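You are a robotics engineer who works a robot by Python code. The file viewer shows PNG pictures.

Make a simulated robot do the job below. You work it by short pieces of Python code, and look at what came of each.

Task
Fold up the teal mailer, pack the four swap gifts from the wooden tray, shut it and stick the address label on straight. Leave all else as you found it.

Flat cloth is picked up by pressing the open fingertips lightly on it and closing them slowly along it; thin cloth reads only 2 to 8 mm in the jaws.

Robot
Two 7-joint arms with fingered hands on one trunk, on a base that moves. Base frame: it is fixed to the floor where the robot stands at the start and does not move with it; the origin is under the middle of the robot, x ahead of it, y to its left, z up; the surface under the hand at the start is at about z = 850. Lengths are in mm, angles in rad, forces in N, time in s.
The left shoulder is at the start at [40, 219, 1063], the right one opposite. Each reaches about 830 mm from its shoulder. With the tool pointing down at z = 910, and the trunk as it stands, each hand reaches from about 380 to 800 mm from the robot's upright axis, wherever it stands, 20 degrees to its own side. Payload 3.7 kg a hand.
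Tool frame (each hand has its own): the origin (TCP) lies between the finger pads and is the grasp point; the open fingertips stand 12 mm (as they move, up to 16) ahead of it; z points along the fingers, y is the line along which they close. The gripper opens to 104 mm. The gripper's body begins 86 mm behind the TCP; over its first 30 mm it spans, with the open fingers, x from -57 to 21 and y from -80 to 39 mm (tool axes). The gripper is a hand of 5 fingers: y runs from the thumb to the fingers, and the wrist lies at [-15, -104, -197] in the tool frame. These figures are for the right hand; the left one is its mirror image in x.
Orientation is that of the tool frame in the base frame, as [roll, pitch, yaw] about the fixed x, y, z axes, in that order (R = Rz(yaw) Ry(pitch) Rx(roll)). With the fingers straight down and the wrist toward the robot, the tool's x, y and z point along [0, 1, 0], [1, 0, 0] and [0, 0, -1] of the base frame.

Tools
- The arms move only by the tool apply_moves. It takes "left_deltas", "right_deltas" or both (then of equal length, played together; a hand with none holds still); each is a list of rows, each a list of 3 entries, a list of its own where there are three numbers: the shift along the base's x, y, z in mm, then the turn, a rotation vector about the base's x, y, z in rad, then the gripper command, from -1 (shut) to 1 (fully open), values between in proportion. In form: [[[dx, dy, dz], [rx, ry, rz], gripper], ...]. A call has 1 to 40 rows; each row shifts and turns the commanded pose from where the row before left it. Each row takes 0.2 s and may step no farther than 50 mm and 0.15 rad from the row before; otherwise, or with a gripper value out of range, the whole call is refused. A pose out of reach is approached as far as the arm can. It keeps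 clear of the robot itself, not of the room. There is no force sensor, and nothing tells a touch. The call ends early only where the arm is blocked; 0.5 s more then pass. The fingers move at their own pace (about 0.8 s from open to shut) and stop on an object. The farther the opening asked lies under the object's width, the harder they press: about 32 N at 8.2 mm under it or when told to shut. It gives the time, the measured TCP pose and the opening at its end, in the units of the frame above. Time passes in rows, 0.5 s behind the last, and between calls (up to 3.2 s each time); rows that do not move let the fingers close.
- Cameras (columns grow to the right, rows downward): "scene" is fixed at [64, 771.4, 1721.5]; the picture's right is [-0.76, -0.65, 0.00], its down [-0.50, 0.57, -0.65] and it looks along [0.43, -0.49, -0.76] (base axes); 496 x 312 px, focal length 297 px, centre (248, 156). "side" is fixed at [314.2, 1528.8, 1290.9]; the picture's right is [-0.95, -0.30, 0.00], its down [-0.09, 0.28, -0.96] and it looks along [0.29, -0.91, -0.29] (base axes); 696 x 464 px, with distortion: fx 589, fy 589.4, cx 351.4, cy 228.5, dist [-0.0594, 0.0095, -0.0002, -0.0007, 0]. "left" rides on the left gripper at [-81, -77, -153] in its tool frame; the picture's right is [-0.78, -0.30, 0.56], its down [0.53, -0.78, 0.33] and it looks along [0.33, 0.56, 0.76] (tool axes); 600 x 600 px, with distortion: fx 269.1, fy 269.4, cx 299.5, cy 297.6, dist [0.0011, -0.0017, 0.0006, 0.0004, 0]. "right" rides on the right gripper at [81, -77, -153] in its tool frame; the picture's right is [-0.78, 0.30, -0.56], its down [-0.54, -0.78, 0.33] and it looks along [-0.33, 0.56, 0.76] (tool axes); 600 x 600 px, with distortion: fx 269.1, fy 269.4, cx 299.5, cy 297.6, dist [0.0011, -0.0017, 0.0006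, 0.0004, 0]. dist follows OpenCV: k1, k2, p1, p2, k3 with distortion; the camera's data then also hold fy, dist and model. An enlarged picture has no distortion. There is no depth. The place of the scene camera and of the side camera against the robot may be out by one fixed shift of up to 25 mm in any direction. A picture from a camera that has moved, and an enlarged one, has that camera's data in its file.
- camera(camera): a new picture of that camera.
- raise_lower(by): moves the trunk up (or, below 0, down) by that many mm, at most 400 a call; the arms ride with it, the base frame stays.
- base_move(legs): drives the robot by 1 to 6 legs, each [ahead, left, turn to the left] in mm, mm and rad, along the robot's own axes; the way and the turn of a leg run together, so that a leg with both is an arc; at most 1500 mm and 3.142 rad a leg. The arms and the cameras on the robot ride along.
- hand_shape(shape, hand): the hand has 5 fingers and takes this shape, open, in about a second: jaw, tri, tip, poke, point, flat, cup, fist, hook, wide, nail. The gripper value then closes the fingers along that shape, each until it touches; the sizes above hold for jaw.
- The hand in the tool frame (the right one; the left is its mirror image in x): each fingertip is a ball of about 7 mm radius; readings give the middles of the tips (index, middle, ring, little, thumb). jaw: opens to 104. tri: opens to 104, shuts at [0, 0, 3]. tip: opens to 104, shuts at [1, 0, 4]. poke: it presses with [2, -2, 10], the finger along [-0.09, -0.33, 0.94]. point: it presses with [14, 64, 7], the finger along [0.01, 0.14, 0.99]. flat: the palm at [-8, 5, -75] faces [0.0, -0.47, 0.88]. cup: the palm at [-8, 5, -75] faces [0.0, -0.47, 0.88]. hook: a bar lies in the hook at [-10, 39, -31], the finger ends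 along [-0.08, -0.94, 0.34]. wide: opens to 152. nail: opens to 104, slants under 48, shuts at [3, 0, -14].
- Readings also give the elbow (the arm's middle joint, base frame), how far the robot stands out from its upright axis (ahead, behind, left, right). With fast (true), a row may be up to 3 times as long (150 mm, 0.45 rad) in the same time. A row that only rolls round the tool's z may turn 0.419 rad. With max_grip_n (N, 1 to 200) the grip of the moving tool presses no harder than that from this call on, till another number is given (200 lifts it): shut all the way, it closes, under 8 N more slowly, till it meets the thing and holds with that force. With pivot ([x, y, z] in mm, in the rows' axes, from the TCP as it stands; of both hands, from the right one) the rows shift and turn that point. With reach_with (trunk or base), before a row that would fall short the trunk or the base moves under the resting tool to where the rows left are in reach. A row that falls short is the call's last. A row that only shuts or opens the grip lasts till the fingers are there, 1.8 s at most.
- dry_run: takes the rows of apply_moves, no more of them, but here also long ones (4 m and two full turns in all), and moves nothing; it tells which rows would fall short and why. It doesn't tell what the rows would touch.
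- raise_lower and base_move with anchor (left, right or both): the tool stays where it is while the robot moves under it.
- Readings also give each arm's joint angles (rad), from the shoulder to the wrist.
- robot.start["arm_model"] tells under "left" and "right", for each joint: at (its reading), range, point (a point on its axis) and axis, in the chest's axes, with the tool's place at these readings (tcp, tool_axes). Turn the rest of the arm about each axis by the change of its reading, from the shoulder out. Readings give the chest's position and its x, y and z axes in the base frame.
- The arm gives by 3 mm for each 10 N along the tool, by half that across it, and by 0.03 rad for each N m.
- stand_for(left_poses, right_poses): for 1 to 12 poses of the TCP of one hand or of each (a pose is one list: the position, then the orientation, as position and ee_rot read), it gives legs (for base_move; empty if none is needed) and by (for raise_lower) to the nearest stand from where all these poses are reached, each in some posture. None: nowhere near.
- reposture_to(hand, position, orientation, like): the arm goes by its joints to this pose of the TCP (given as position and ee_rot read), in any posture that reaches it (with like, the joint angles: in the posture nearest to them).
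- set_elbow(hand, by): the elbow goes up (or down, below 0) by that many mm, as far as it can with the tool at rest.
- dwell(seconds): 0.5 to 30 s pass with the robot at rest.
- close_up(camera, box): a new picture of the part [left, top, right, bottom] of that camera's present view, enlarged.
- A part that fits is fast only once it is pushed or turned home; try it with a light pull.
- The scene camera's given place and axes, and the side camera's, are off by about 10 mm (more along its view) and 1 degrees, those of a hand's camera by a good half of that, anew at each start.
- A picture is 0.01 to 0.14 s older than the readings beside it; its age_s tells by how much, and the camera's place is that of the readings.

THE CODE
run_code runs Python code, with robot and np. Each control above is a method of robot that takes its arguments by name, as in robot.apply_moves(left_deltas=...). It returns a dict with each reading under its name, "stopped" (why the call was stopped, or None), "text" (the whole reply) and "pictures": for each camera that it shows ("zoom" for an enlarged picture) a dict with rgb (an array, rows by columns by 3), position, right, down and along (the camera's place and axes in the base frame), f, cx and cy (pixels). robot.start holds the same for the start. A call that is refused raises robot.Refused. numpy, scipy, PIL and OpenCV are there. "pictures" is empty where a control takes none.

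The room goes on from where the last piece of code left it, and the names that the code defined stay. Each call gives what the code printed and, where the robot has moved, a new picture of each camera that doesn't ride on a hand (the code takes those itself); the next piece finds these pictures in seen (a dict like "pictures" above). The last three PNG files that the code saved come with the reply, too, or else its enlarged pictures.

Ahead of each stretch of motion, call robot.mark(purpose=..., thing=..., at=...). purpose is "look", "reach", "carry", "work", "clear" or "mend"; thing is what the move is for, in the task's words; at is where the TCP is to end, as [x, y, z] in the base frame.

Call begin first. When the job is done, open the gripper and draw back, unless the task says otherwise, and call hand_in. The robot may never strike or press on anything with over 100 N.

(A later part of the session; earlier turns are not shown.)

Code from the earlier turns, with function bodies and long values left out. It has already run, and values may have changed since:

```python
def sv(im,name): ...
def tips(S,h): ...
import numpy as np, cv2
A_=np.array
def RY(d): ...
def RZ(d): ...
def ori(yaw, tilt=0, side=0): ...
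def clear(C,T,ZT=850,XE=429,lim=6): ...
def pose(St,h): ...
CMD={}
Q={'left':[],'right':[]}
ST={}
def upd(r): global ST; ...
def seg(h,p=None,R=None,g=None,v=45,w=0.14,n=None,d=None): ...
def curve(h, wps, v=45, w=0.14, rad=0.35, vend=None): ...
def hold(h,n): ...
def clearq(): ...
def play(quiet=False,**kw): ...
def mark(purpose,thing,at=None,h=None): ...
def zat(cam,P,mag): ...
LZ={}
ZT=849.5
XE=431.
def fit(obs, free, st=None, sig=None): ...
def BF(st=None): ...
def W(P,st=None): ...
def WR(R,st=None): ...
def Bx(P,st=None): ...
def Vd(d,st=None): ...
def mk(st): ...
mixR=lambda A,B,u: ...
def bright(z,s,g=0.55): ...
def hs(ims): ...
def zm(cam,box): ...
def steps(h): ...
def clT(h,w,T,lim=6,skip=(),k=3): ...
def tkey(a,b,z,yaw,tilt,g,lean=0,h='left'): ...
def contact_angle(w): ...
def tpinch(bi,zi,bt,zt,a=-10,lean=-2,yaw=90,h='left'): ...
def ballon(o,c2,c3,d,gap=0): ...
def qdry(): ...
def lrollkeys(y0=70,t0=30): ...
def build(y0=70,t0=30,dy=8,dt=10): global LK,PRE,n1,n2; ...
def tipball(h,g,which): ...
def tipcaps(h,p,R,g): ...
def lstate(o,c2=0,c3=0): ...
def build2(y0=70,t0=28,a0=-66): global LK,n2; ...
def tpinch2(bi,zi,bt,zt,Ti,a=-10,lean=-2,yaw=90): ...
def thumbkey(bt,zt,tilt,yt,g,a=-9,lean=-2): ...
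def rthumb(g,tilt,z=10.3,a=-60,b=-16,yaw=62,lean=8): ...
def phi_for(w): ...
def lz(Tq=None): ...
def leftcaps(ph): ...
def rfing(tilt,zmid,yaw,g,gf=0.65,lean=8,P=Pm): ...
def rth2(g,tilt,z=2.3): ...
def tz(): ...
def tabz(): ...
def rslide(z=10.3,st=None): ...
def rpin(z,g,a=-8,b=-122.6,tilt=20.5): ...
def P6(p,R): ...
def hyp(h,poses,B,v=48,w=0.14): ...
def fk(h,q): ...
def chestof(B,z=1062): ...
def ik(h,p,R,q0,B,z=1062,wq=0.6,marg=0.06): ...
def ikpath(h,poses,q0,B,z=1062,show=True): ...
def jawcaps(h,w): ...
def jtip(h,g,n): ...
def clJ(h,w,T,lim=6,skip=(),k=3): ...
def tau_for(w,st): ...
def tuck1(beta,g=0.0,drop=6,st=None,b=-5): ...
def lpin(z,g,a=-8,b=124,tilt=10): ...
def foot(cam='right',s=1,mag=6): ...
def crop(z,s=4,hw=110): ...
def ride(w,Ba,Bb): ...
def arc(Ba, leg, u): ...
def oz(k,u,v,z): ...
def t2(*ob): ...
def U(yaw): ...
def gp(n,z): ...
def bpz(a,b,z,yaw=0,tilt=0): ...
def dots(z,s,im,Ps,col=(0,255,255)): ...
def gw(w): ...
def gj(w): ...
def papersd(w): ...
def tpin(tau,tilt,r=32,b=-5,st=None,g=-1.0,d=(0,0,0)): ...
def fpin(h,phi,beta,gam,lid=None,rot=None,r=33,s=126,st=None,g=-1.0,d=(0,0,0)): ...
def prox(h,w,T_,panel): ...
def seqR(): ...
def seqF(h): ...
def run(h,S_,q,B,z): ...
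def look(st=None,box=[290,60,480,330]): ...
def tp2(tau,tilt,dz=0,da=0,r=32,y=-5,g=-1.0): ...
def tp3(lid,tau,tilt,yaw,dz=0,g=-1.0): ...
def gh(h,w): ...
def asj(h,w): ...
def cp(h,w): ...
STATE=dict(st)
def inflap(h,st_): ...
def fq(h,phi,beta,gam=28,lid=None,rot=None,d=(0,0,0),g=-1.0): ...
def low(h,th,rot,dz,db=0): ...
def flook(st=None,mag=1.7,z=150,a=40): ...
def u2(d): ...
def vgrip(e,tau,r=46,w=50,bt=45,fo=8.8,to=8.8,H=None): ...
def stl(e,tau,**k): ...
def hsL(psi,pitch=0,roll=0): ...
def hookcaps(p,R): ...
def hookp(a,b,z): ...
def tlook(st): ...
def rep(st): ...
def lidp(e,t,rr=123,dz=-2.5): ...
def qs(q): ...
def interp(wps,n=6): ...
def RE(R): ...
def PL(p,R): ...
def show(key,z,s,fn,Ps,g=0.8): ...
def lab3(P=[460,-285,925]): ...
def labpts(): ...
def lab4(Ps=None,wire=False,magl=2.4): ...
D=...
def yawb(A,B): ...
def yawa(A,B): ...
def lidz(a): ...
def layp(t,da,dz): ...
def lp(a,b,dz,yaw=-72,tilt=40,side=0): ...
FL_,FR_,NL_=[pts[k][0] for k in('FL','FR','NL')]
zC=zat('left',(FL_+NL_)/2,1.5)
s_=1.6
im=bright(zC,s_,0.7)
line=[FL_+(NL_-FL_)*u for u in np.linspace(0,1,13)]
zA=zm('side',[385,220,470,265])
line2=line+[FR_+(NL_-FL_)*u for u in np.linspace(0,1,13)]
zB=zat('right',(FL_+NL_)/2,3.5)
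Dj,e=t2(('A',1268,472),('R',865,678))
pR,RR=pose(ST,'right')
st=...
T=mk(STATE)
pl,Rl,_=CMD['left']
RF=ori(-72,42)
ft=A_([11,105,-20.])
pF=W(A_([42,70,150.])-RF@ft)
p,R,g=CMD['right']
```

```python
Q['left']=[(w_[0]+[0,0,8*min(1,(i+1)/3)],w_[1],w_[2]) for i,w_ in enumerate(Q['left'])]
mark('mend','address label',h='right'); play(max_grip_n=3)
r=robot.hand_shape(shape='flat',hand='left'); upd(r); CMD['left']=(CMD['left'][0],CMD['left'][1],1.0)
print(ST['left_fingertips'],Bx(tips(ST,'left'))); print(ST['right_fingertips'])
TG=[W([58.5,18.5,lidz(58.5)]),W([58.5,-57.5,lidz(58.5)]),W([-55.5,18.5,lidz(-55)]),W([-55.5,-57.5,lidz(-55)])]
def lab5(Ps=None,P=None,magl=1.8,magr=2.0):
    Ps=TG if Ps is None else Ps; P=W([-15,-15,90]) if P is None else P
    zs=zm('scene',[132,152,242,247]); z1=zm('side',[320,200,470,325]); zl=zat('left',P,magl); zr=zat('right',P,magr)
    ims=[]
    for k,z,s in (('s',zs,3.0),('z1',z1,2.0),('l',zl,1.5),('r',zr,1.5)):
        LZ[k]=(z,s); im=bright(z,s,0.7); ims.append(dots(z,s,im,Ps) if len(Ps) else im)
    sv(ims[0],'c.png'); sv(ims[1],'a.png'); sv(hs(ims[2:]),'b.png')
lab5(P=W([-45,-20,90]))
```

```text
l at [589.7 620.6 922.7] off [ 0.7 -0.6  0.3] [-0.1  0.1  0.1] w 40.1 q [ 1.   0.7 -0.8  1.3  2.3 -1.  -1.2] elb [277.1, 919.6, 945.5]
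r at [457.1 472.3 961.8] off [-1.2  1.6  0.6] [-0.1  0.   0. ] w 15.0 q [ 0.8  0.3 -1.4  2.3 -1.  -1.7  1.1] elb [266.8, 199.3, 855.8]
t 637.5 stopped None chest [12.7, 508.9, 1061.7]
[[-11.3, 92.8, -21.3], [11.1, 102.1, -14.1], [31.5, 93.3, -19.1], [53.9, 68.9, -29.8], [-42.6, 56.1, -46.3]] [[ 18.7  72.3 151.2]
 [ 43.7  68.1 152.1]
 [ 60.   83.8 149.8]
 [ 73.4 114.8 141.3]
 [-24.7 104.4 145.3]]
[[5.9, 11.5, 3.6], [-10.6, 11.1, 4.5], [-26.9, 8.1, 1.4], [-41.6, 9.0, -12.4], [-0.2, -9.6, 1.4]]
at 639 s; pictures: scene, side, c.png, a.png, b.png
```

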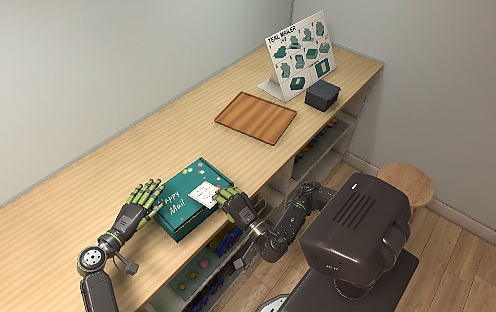

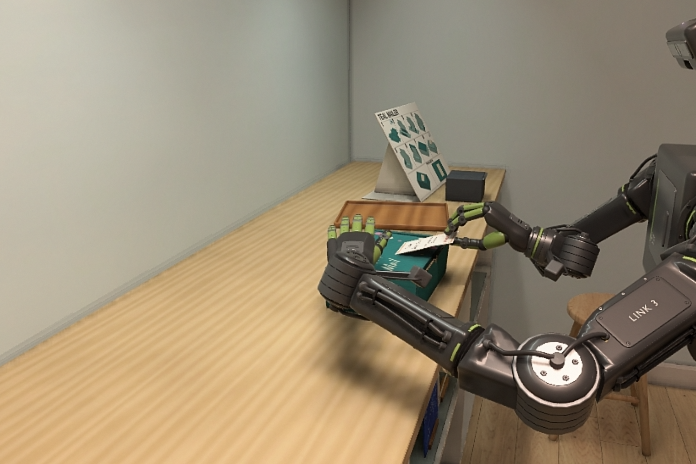

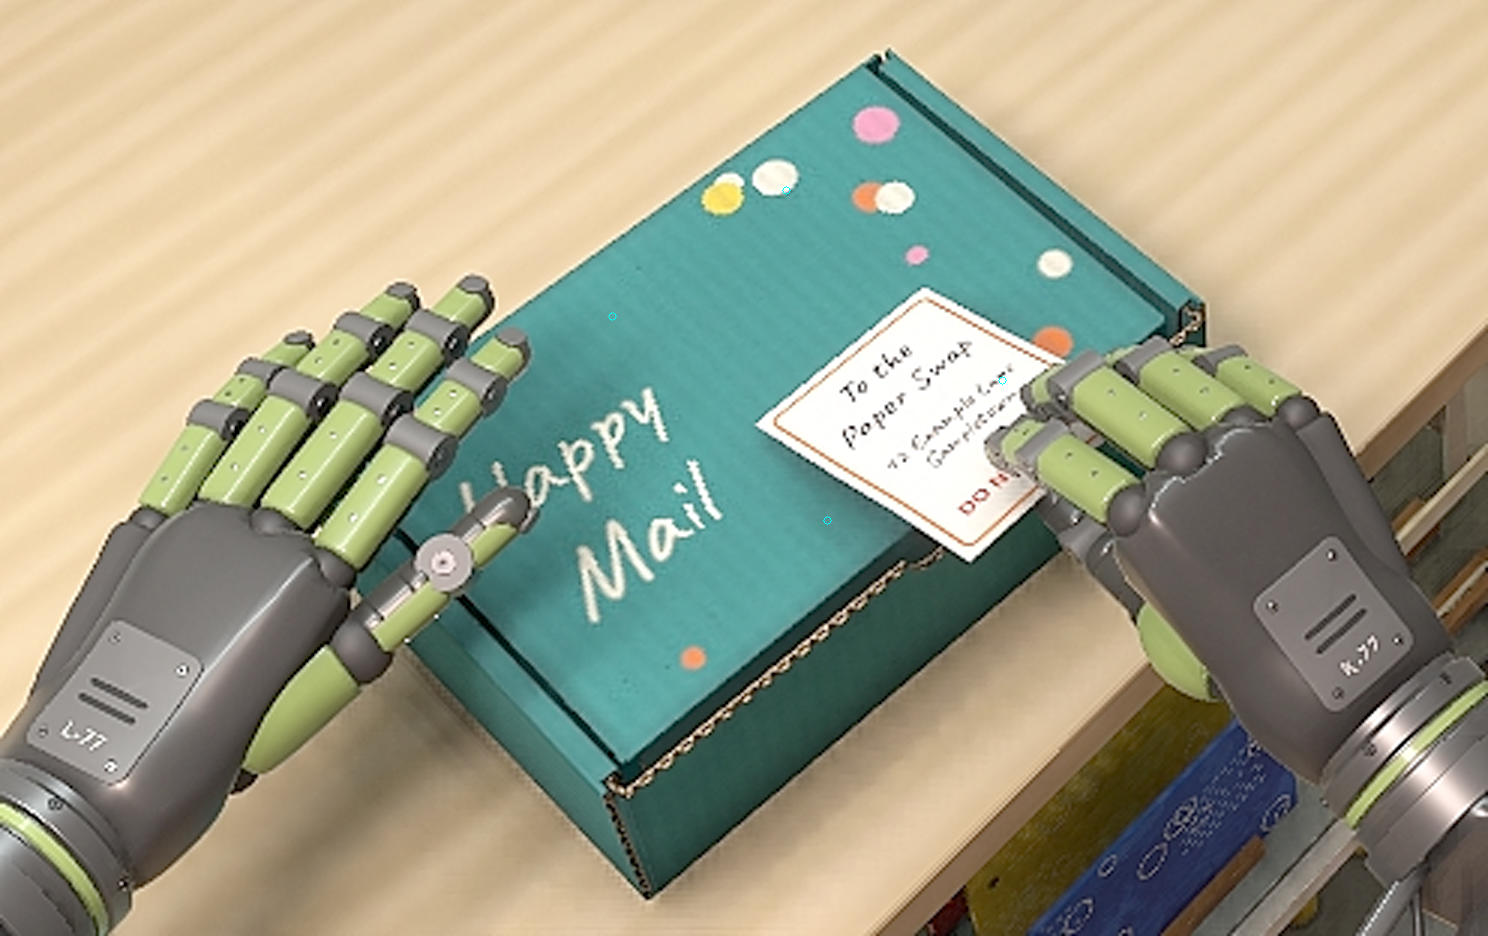

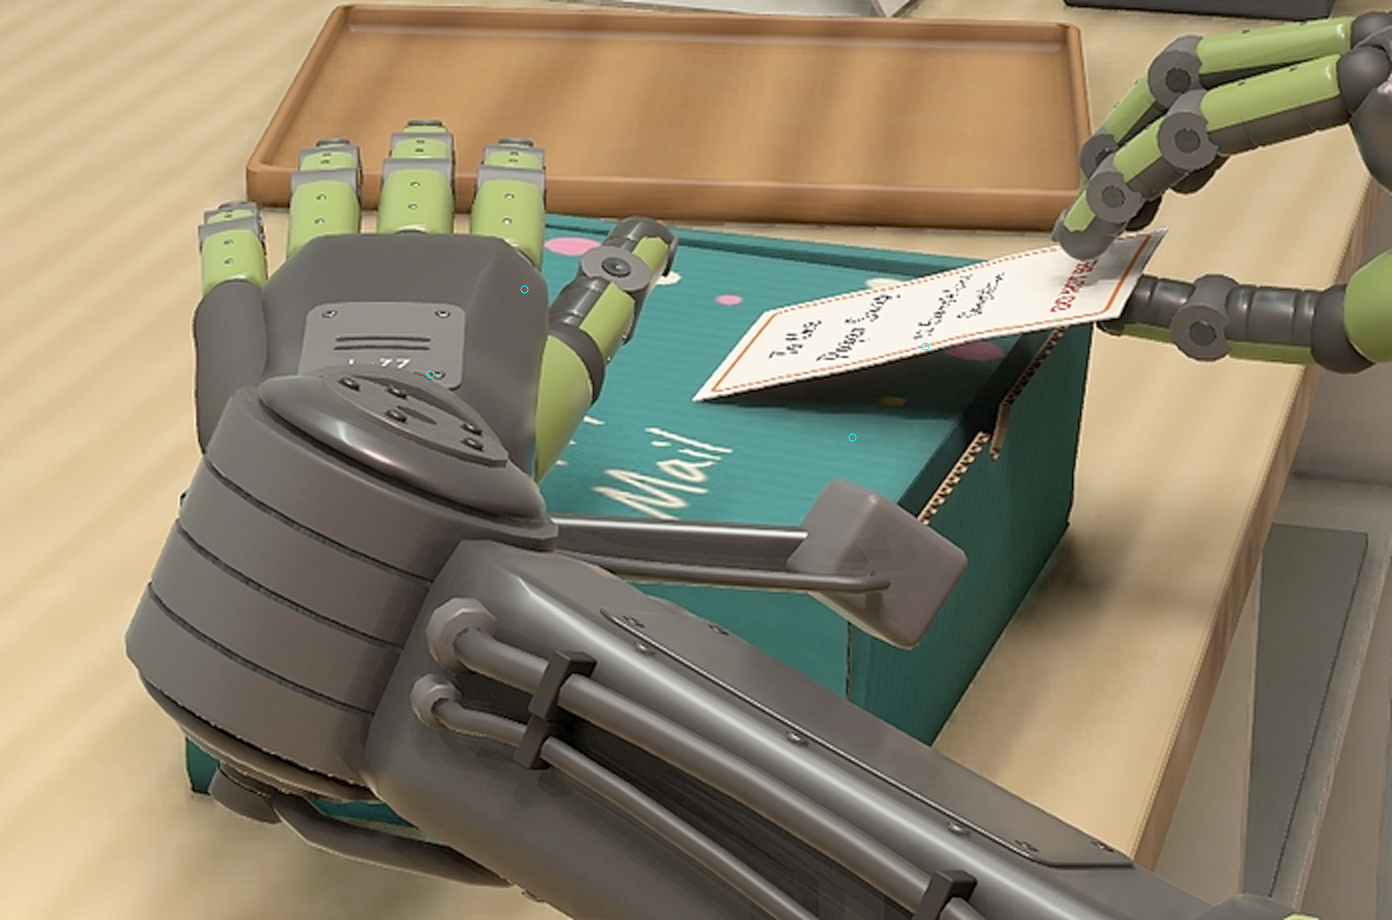

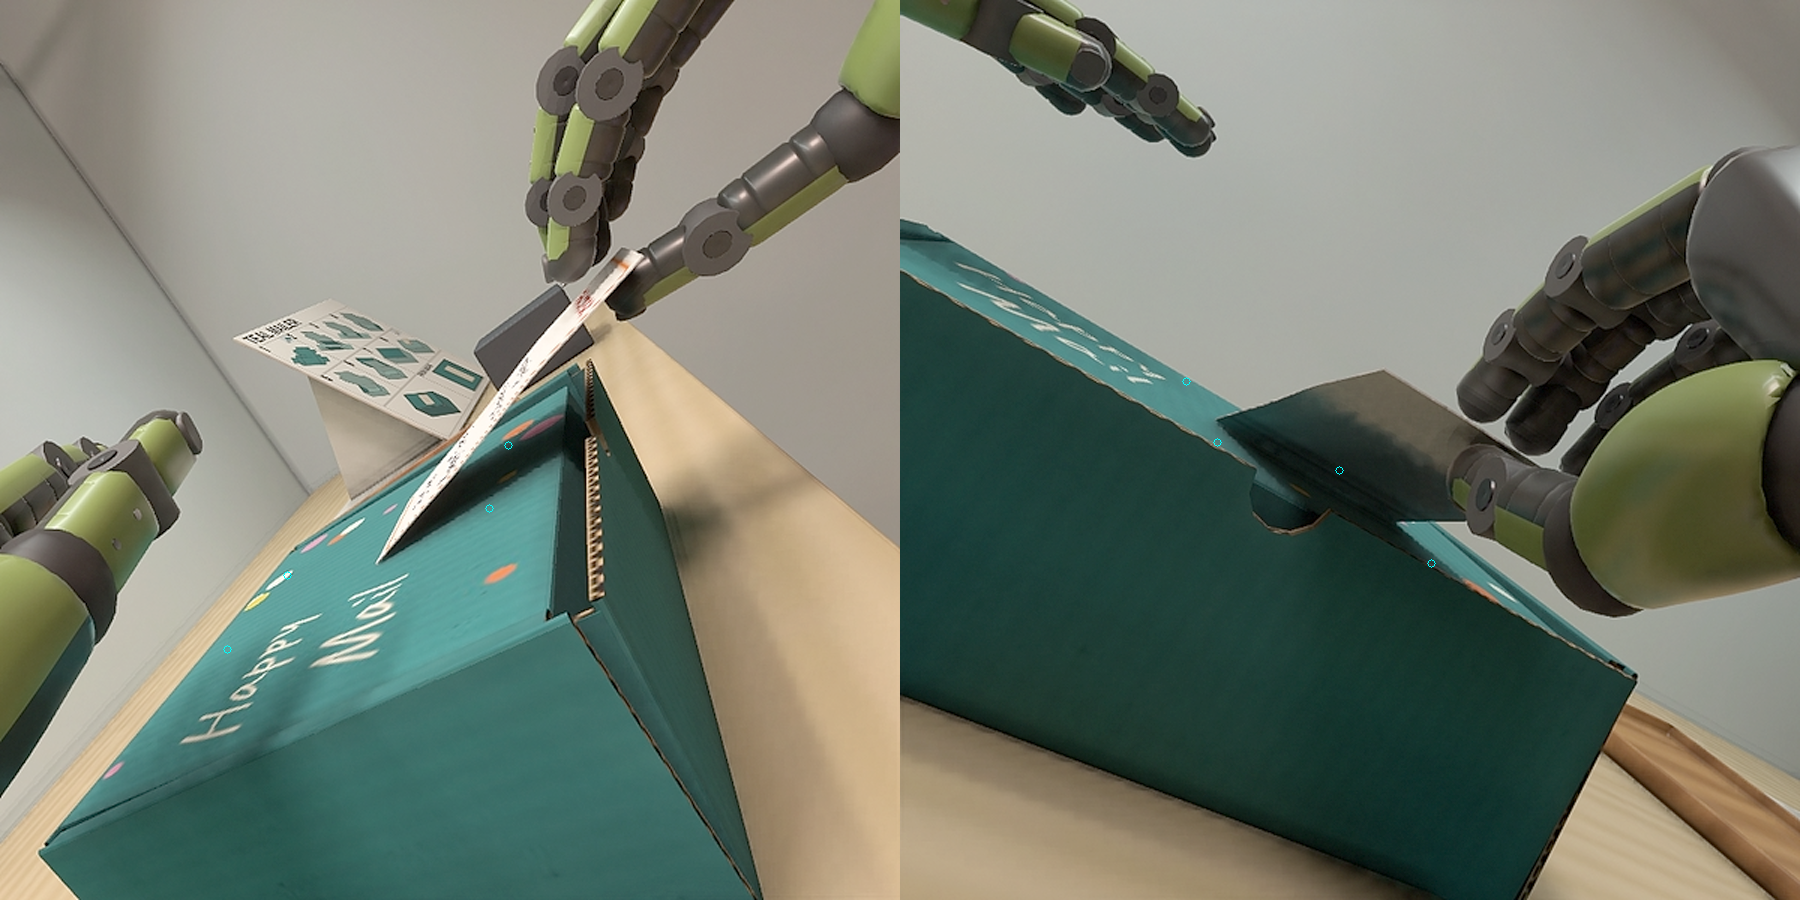

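```python
clearq(); hold('right',3)
mark('mend','address label',h='right'); play(max_grip_n=4)
print(ST['right_fingertips'])
if ST['right_gripper_width']<2:
    clearq(); p,R,g=CMD['right']; Rb=BF()[1].T@R
    seg('right',p+Vd([3,0,16]),WR(RY(-13)@Rb),None,n=4)
    play(); print(ST['right_fingertips'],Bx(A_(ST['right_position'])))
lab5(P=W([-45,-20,95]))
```

```text
l at [589.7 620.7 922.6] off [ 0.7 -0.5  0.2] [-0.1  0.1  0.1] w 0.1 q [ 1.   0.7 -0.8  1.3  2.3 -1.  -1.2] elb [277.1, 919.6, 945.5]
r at [457.1 472.3 961.7] off [-1.2  1.6  0.5] [-0.1  0.   0. ] w 6.8 q [ 0.8  0.3 -1.4  2.3 -1.  -1.7  1.1] elb [266.8, 199.3, 855.8]
t 639.7 stopped None chest [12.7, 508.9, 1061.7]
[[5.8, 7.7, 2.6], [-10.4, 8.4, 4.0], [-26.2, 4.6, 0.9], [-43.2, 6.0, -12.3], [0.9, -6.2, 1.3]]
at 640 s; pictures: scene, side, c.png, a.png, b.png
```

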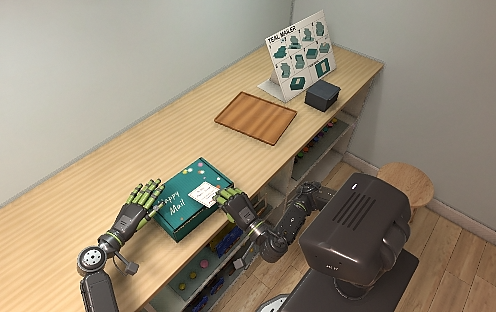

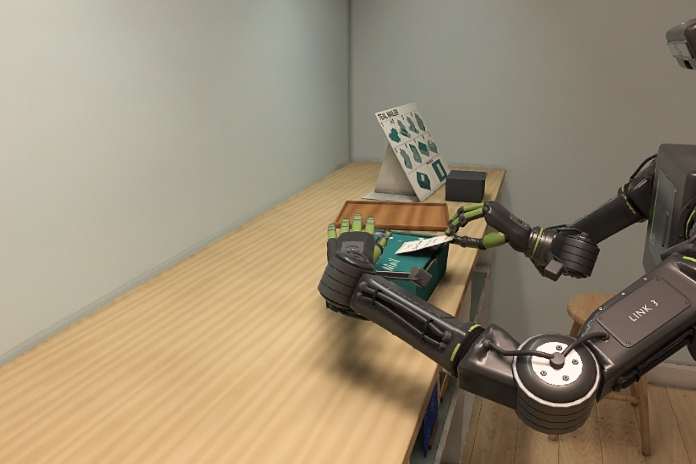

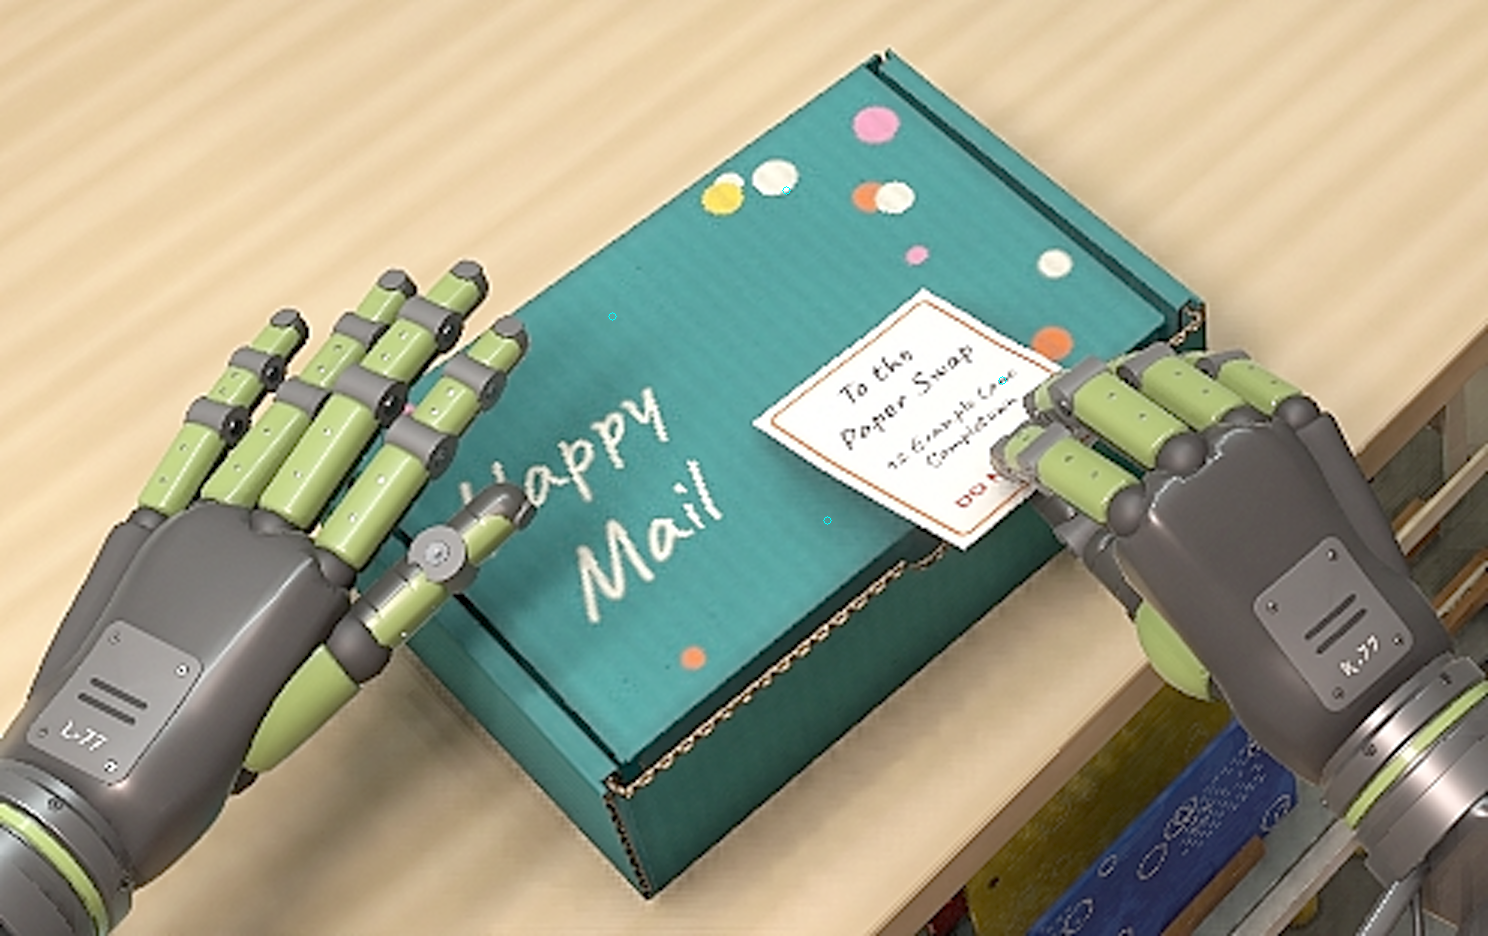

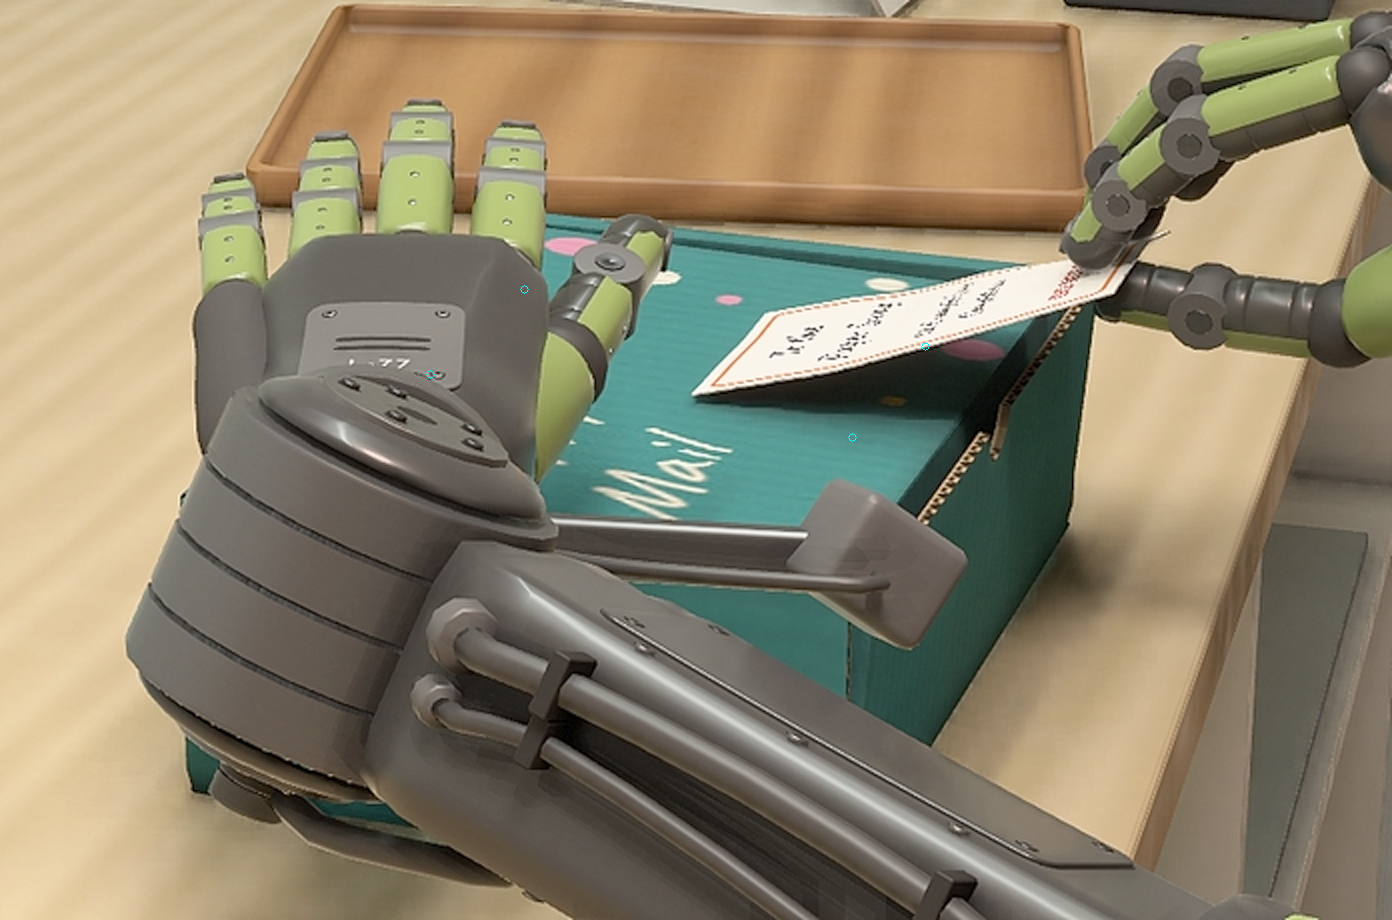

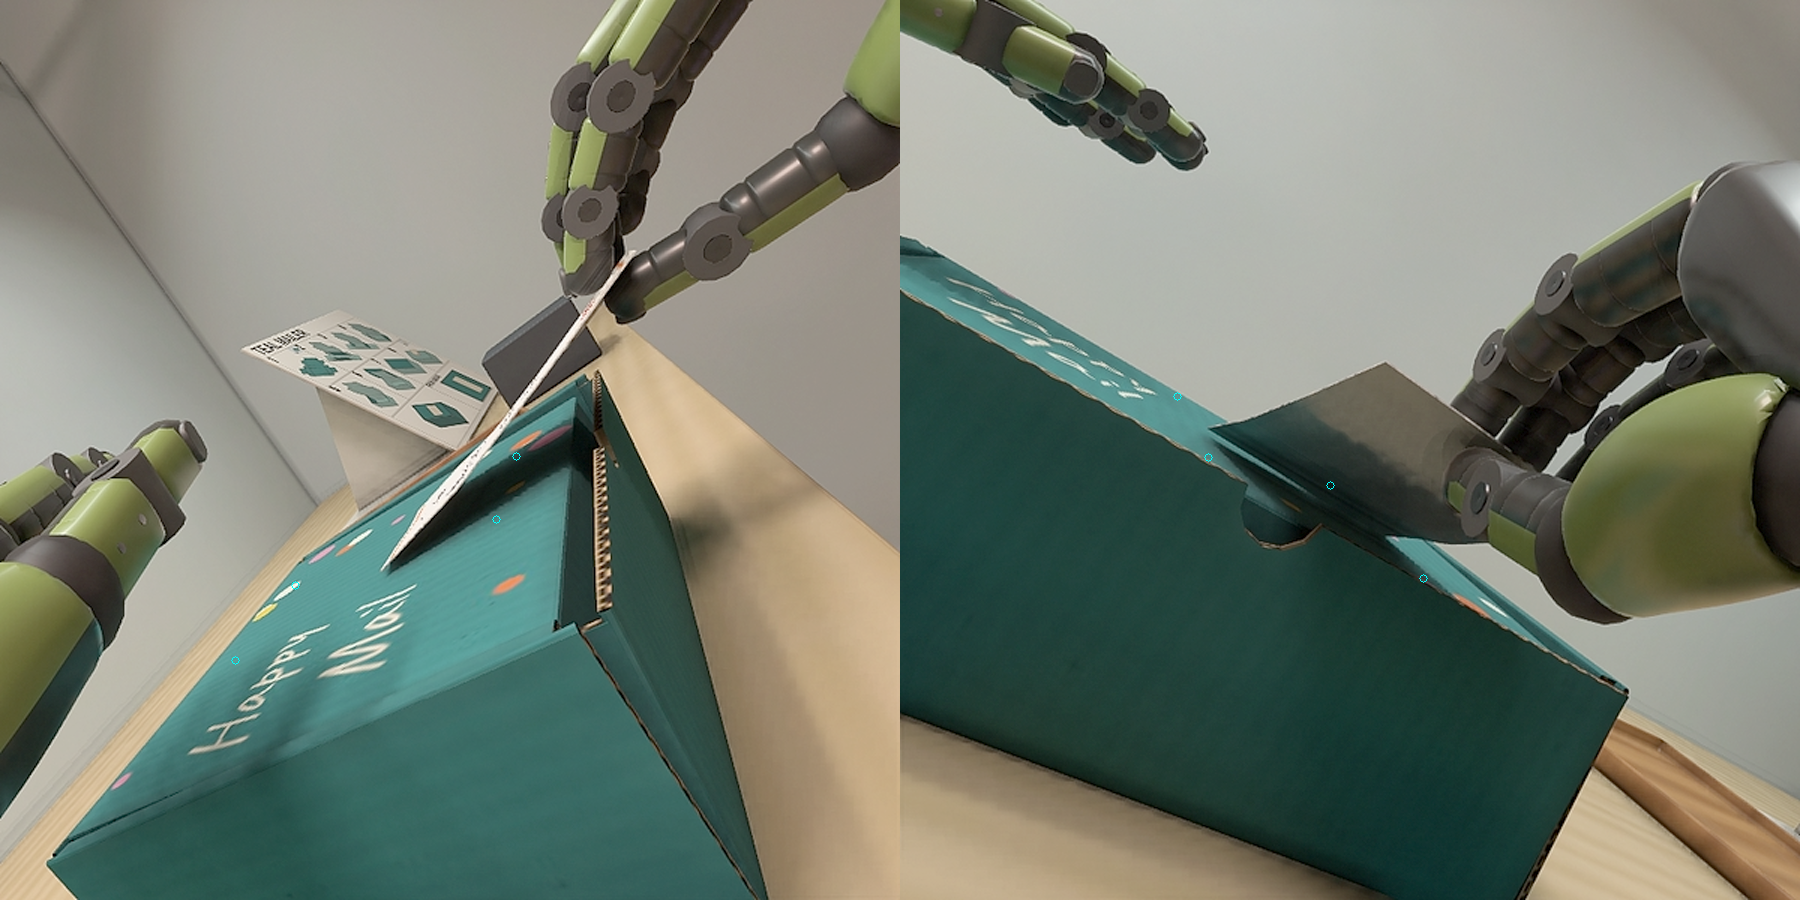

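```python
clearq(); p,R,g=CMD['right']; Rb=BF()[1].T@R
seg('right',p+Vd([3,0,20]),WR(RY(-14)@Rb),None,n=5)
mark('mend','address label',h='right'); play(); print(ST['right_fingertips'],Bx(A_(ST['right_position'])),ST['left_fingertips'])
lab5(P=W([-45,-20,100]))
```

```text
l at [589.8 620.7 922.5] off [ 0.8 -0.5  0.1] [-0.1  0.1  0.1] w 0.1 q [ 1.   0.7 -0.8  1.3  2.3 -1.  -1.2] elb [276.9, 920.5, 947.2]
r at [461.  472.3 982.3] off [-0.3  1.8  1.1] [-0.3  0.2  0. ] w 6.6 q [ 0.8  0.4 -1.5  2.2 -1.2 -1.7  1.3] elb [268.2, 186.5, 860.0]
t 641.1 stopped None chest [12.9, 509.6, 1062.0]
[[5.8, 7.7, 2.6], [-10.4, 8.4, 4.0], [-26.2, 4.6, 0.9], [-43.2, 6.0, -12.3], [0.9, -6.2, 1.3]] [-107.9  -27.7  132.8] [[-12.1, 96.8, -25.6], [10.9, 106.0, -19.7], [32.6, 96.7, -23.8], [54.8, 75.4, -35.3], [-41.4, 56.8, -47.0]]
at 641 s; pictures: scene, side, c.png, a.png, b.png
```

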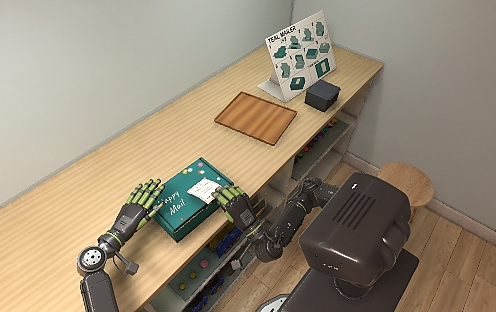

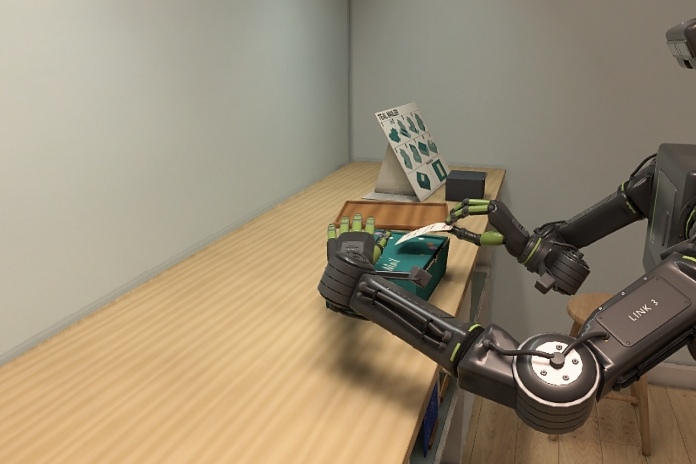

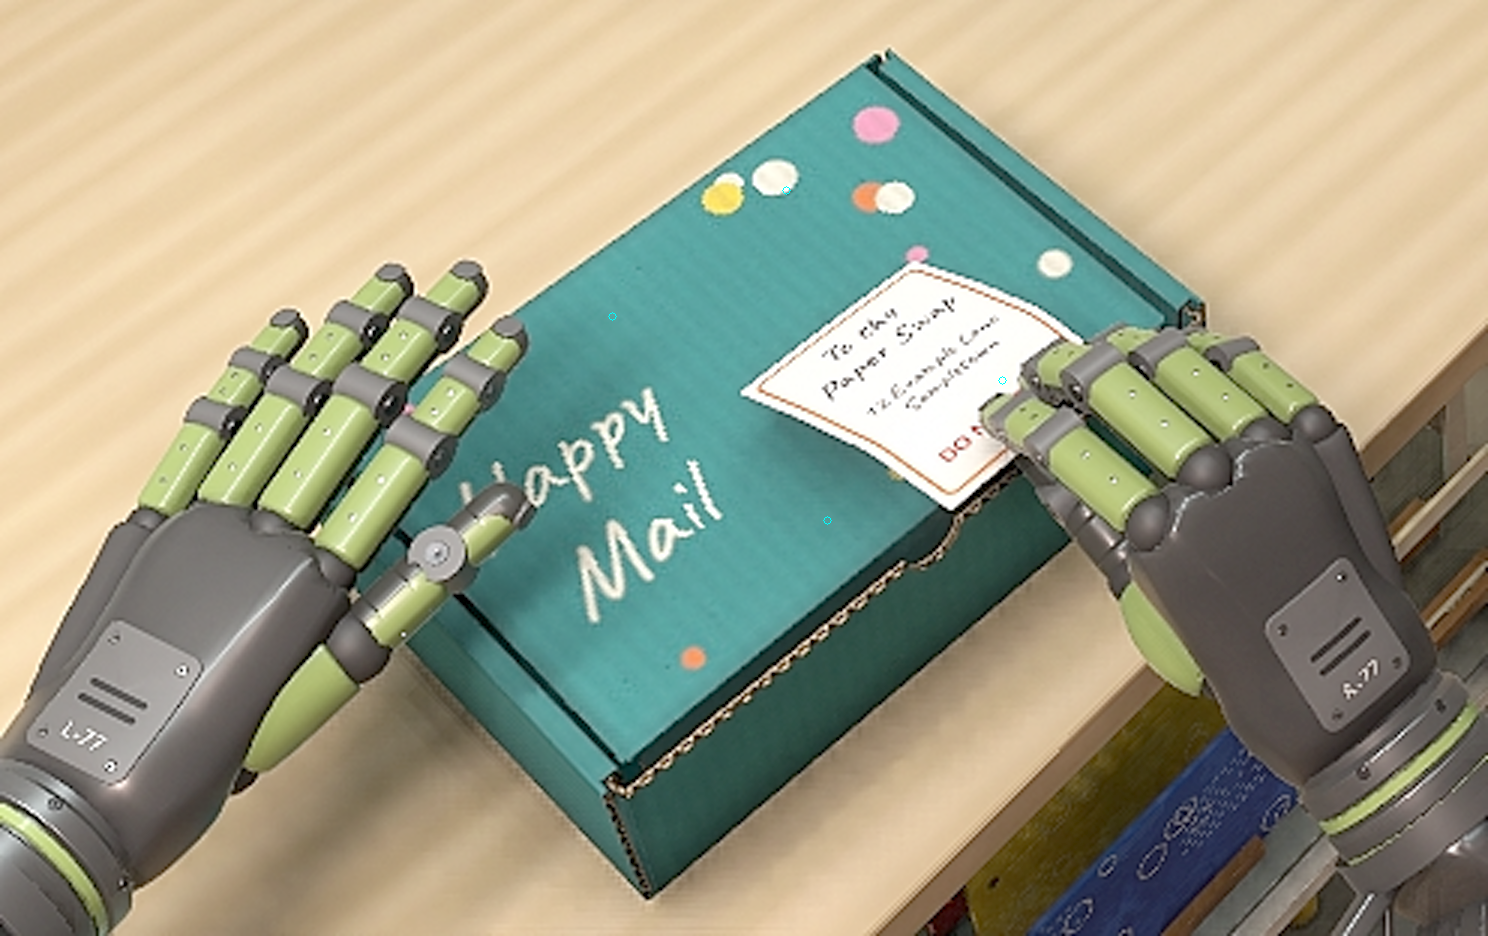

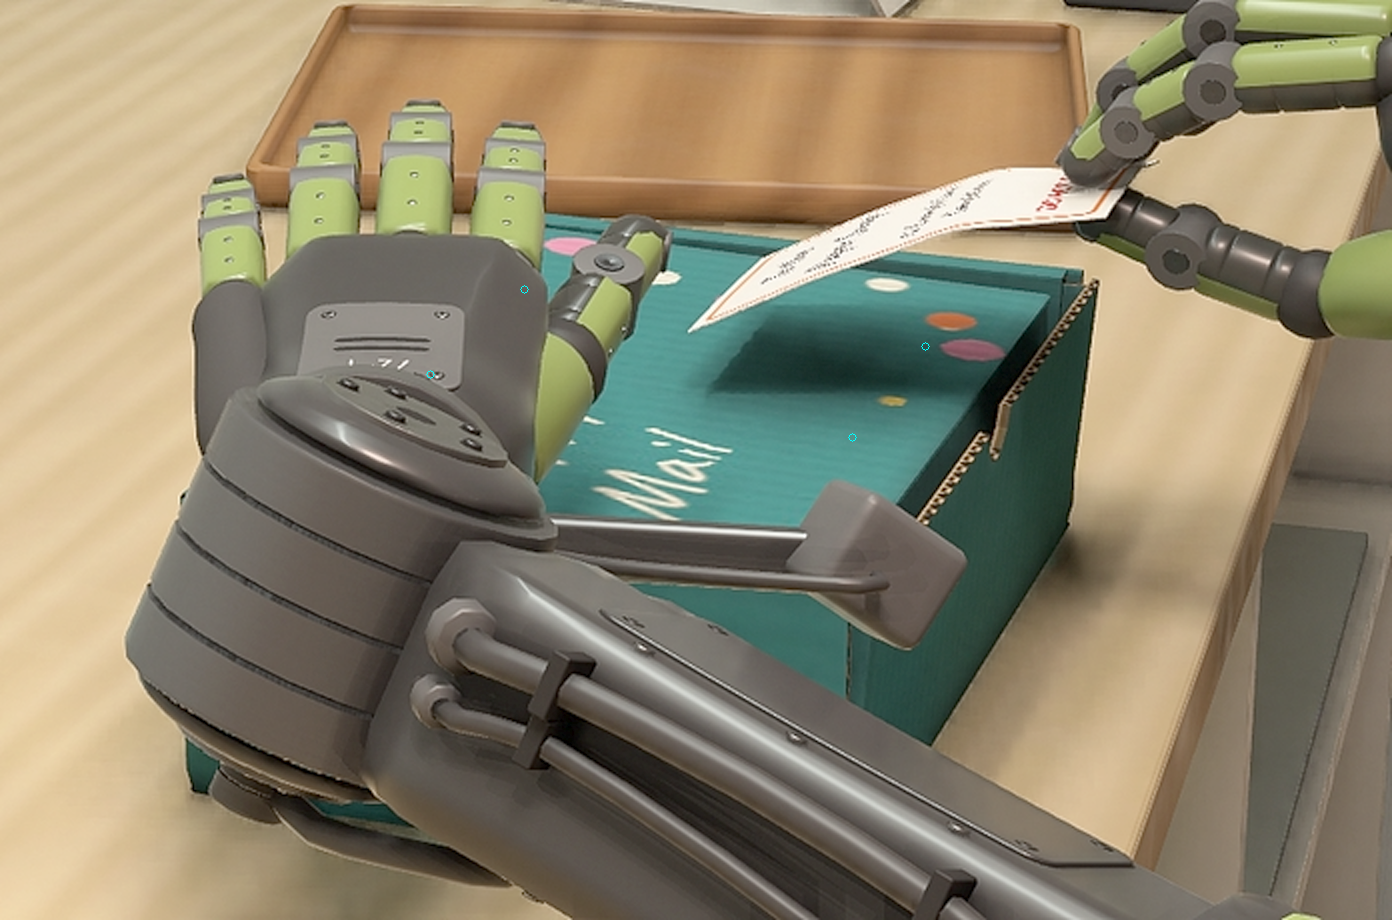

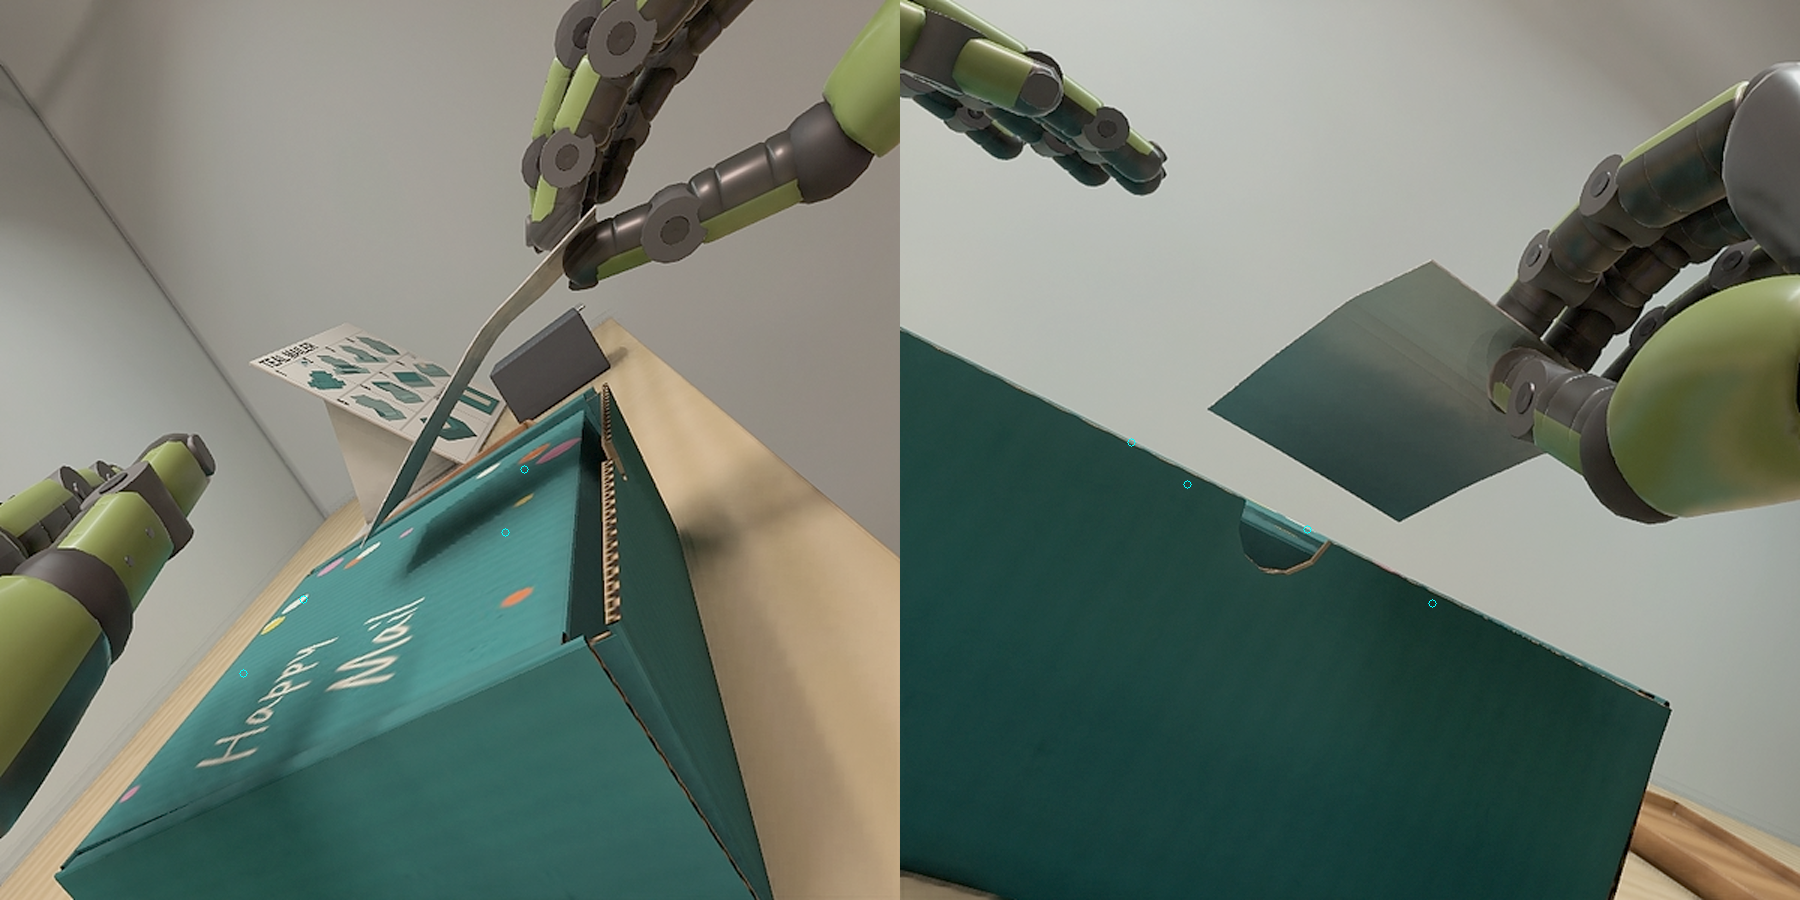

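```python
print('dots',Bx(t2(('s',692,657),('l',516,597))[0]),Bx(t2(('s',722,198),('l',272,626))[0]),Bx(t2(('s',876,124),('z1',566,246),('l',330,567))[0]))
FLc=oz('s',624,762,923.0); FRc=oz('s',1163,321,923.0); BRc=oz('s',865,62,927.3)
print(Bx(FLc),Bx(FRc),Bx(BRc),'front edge',yawb(FLc,FRc),'right edge',yawa(BRc,FRc),'dots',yawb(oz('s',692,657,922.8),oz('s',876,124,926.3))-yawb(D['orangeFL'][0],D['pinkBR'][0]))
pts={'FL':t2(('s',741,391),('z1',688,332),('l',362,547),('r',308,409)),'FR':t2(('s',912,261),('z1',762,256),('r',500,522)),'NL':t2(('s',949,511),('z1',1107,220),('l',595,206),('r',533,261))}
for k,(P,e) in pts.items(): print(k,Bx(P),e)
print('far edge',yawb(pts['FL'][0],pts['FR'][0]),'left side',yawa(pts['FL'][0],pts['NL'][0]))
pR,RR=pose(ST,'right'); E0=(pts['FL'][0]+pts['FR'][0])/2; print(Bx(E0),Bx(pR)-Bx(E0),Bx(tips(ST,'right')[4])-Bx(E0))
```

```text
dots [-64.2  79.8  73.6] [ 71.4 -39.8  77.2] [ 59.2 -99.9  76.9]
[-76.8 116.6  73.5] [ -76.9 -112.5   73.5] [  83.7 -115.5   77.8] front edge -3.2168685568638242 right edge -4.280433139230044 dots -0.046258675408875405
FL [-10.4  13.5  94.6] 2.0
FR [ -7.8 -61.7  92.3] 0.8
NL [-115.3    9.8  134.9] 0.9
far edge -1.2188752351313152 left side -1.2003073739930528
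[ -9.1 -24.1  93.5] [-98.9  -3.6  39.3] [-98.5  -2.8  33. ]
at 641 s; pictures: none, as the robot has not moved
```

```python
STATE['yaw']=-3.1; T=mk(STATE)
Et=W([58.5,-19.5,lidz(58.5)+6.5]); clearq(); h='right'
p,R,g=CMD[h]; Rr=RZ(-1.9); pt=Et+Rr@(p-E0)
curve(h,[((p+pt)/2+[0,0,3],mixR(R,Rr@R,0.5),g),(pt,Rr@R,g)],v=20,vend=7)
print(steps(h),min(clJ(h,asj(h,w_),T,lim=40,k=1) or [(99,)] for w_ in Q[h]))
mark('mend','address label',h='right'); play()
pR2,RR2=pose(ST,'right'); LTOOL={k:(v[0]-pR)@RR for k,v in pts.items()}; print([Bx(x) for x in labpts()])
TG=[W([58.5,18.5,lidz(58.5)]),W([58.5,-57.5,lidz(58.5)]),W([-55.5,18.5,lidz(-55)]),W([-55.5,-57.5,lidz(-55)])]
lab5(P=W([10,-20,95]))
```

```text
(np.float64(16.652901994191364), np.float64(0.008113364534585632)) [(13.3, 'thumbD', 'front')]
l at [589.6 620.7 922.6] off [ 0.6 -0.5  0.2] [-0.1  0.1  0.1] w 0.1 q [ 1.   0.7 -0.8  1.3  2.3 -1.  -1.2] elb [274.9, 922.6, 945.9]
r at [527.8 477.  972.7] off [-1.3  2.3  1.1] [-0.2  0.1  0.1] w 6.6 q [ 0.9  0.3 -1.4  2.  -1.1 -1.6  1.4] elb [280.9, 196.8, 872.4]
t 642.6 stopped None chest [13.1, 509.7, 1062.4]
[array([57.4, 18.7, 85.3]), array([ 57.5, -56.5,  82.8]), array([-47.7,  18.5, 125.4])]
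at 643 s; pictures: scene, side, c.png, a.png, b.png
```

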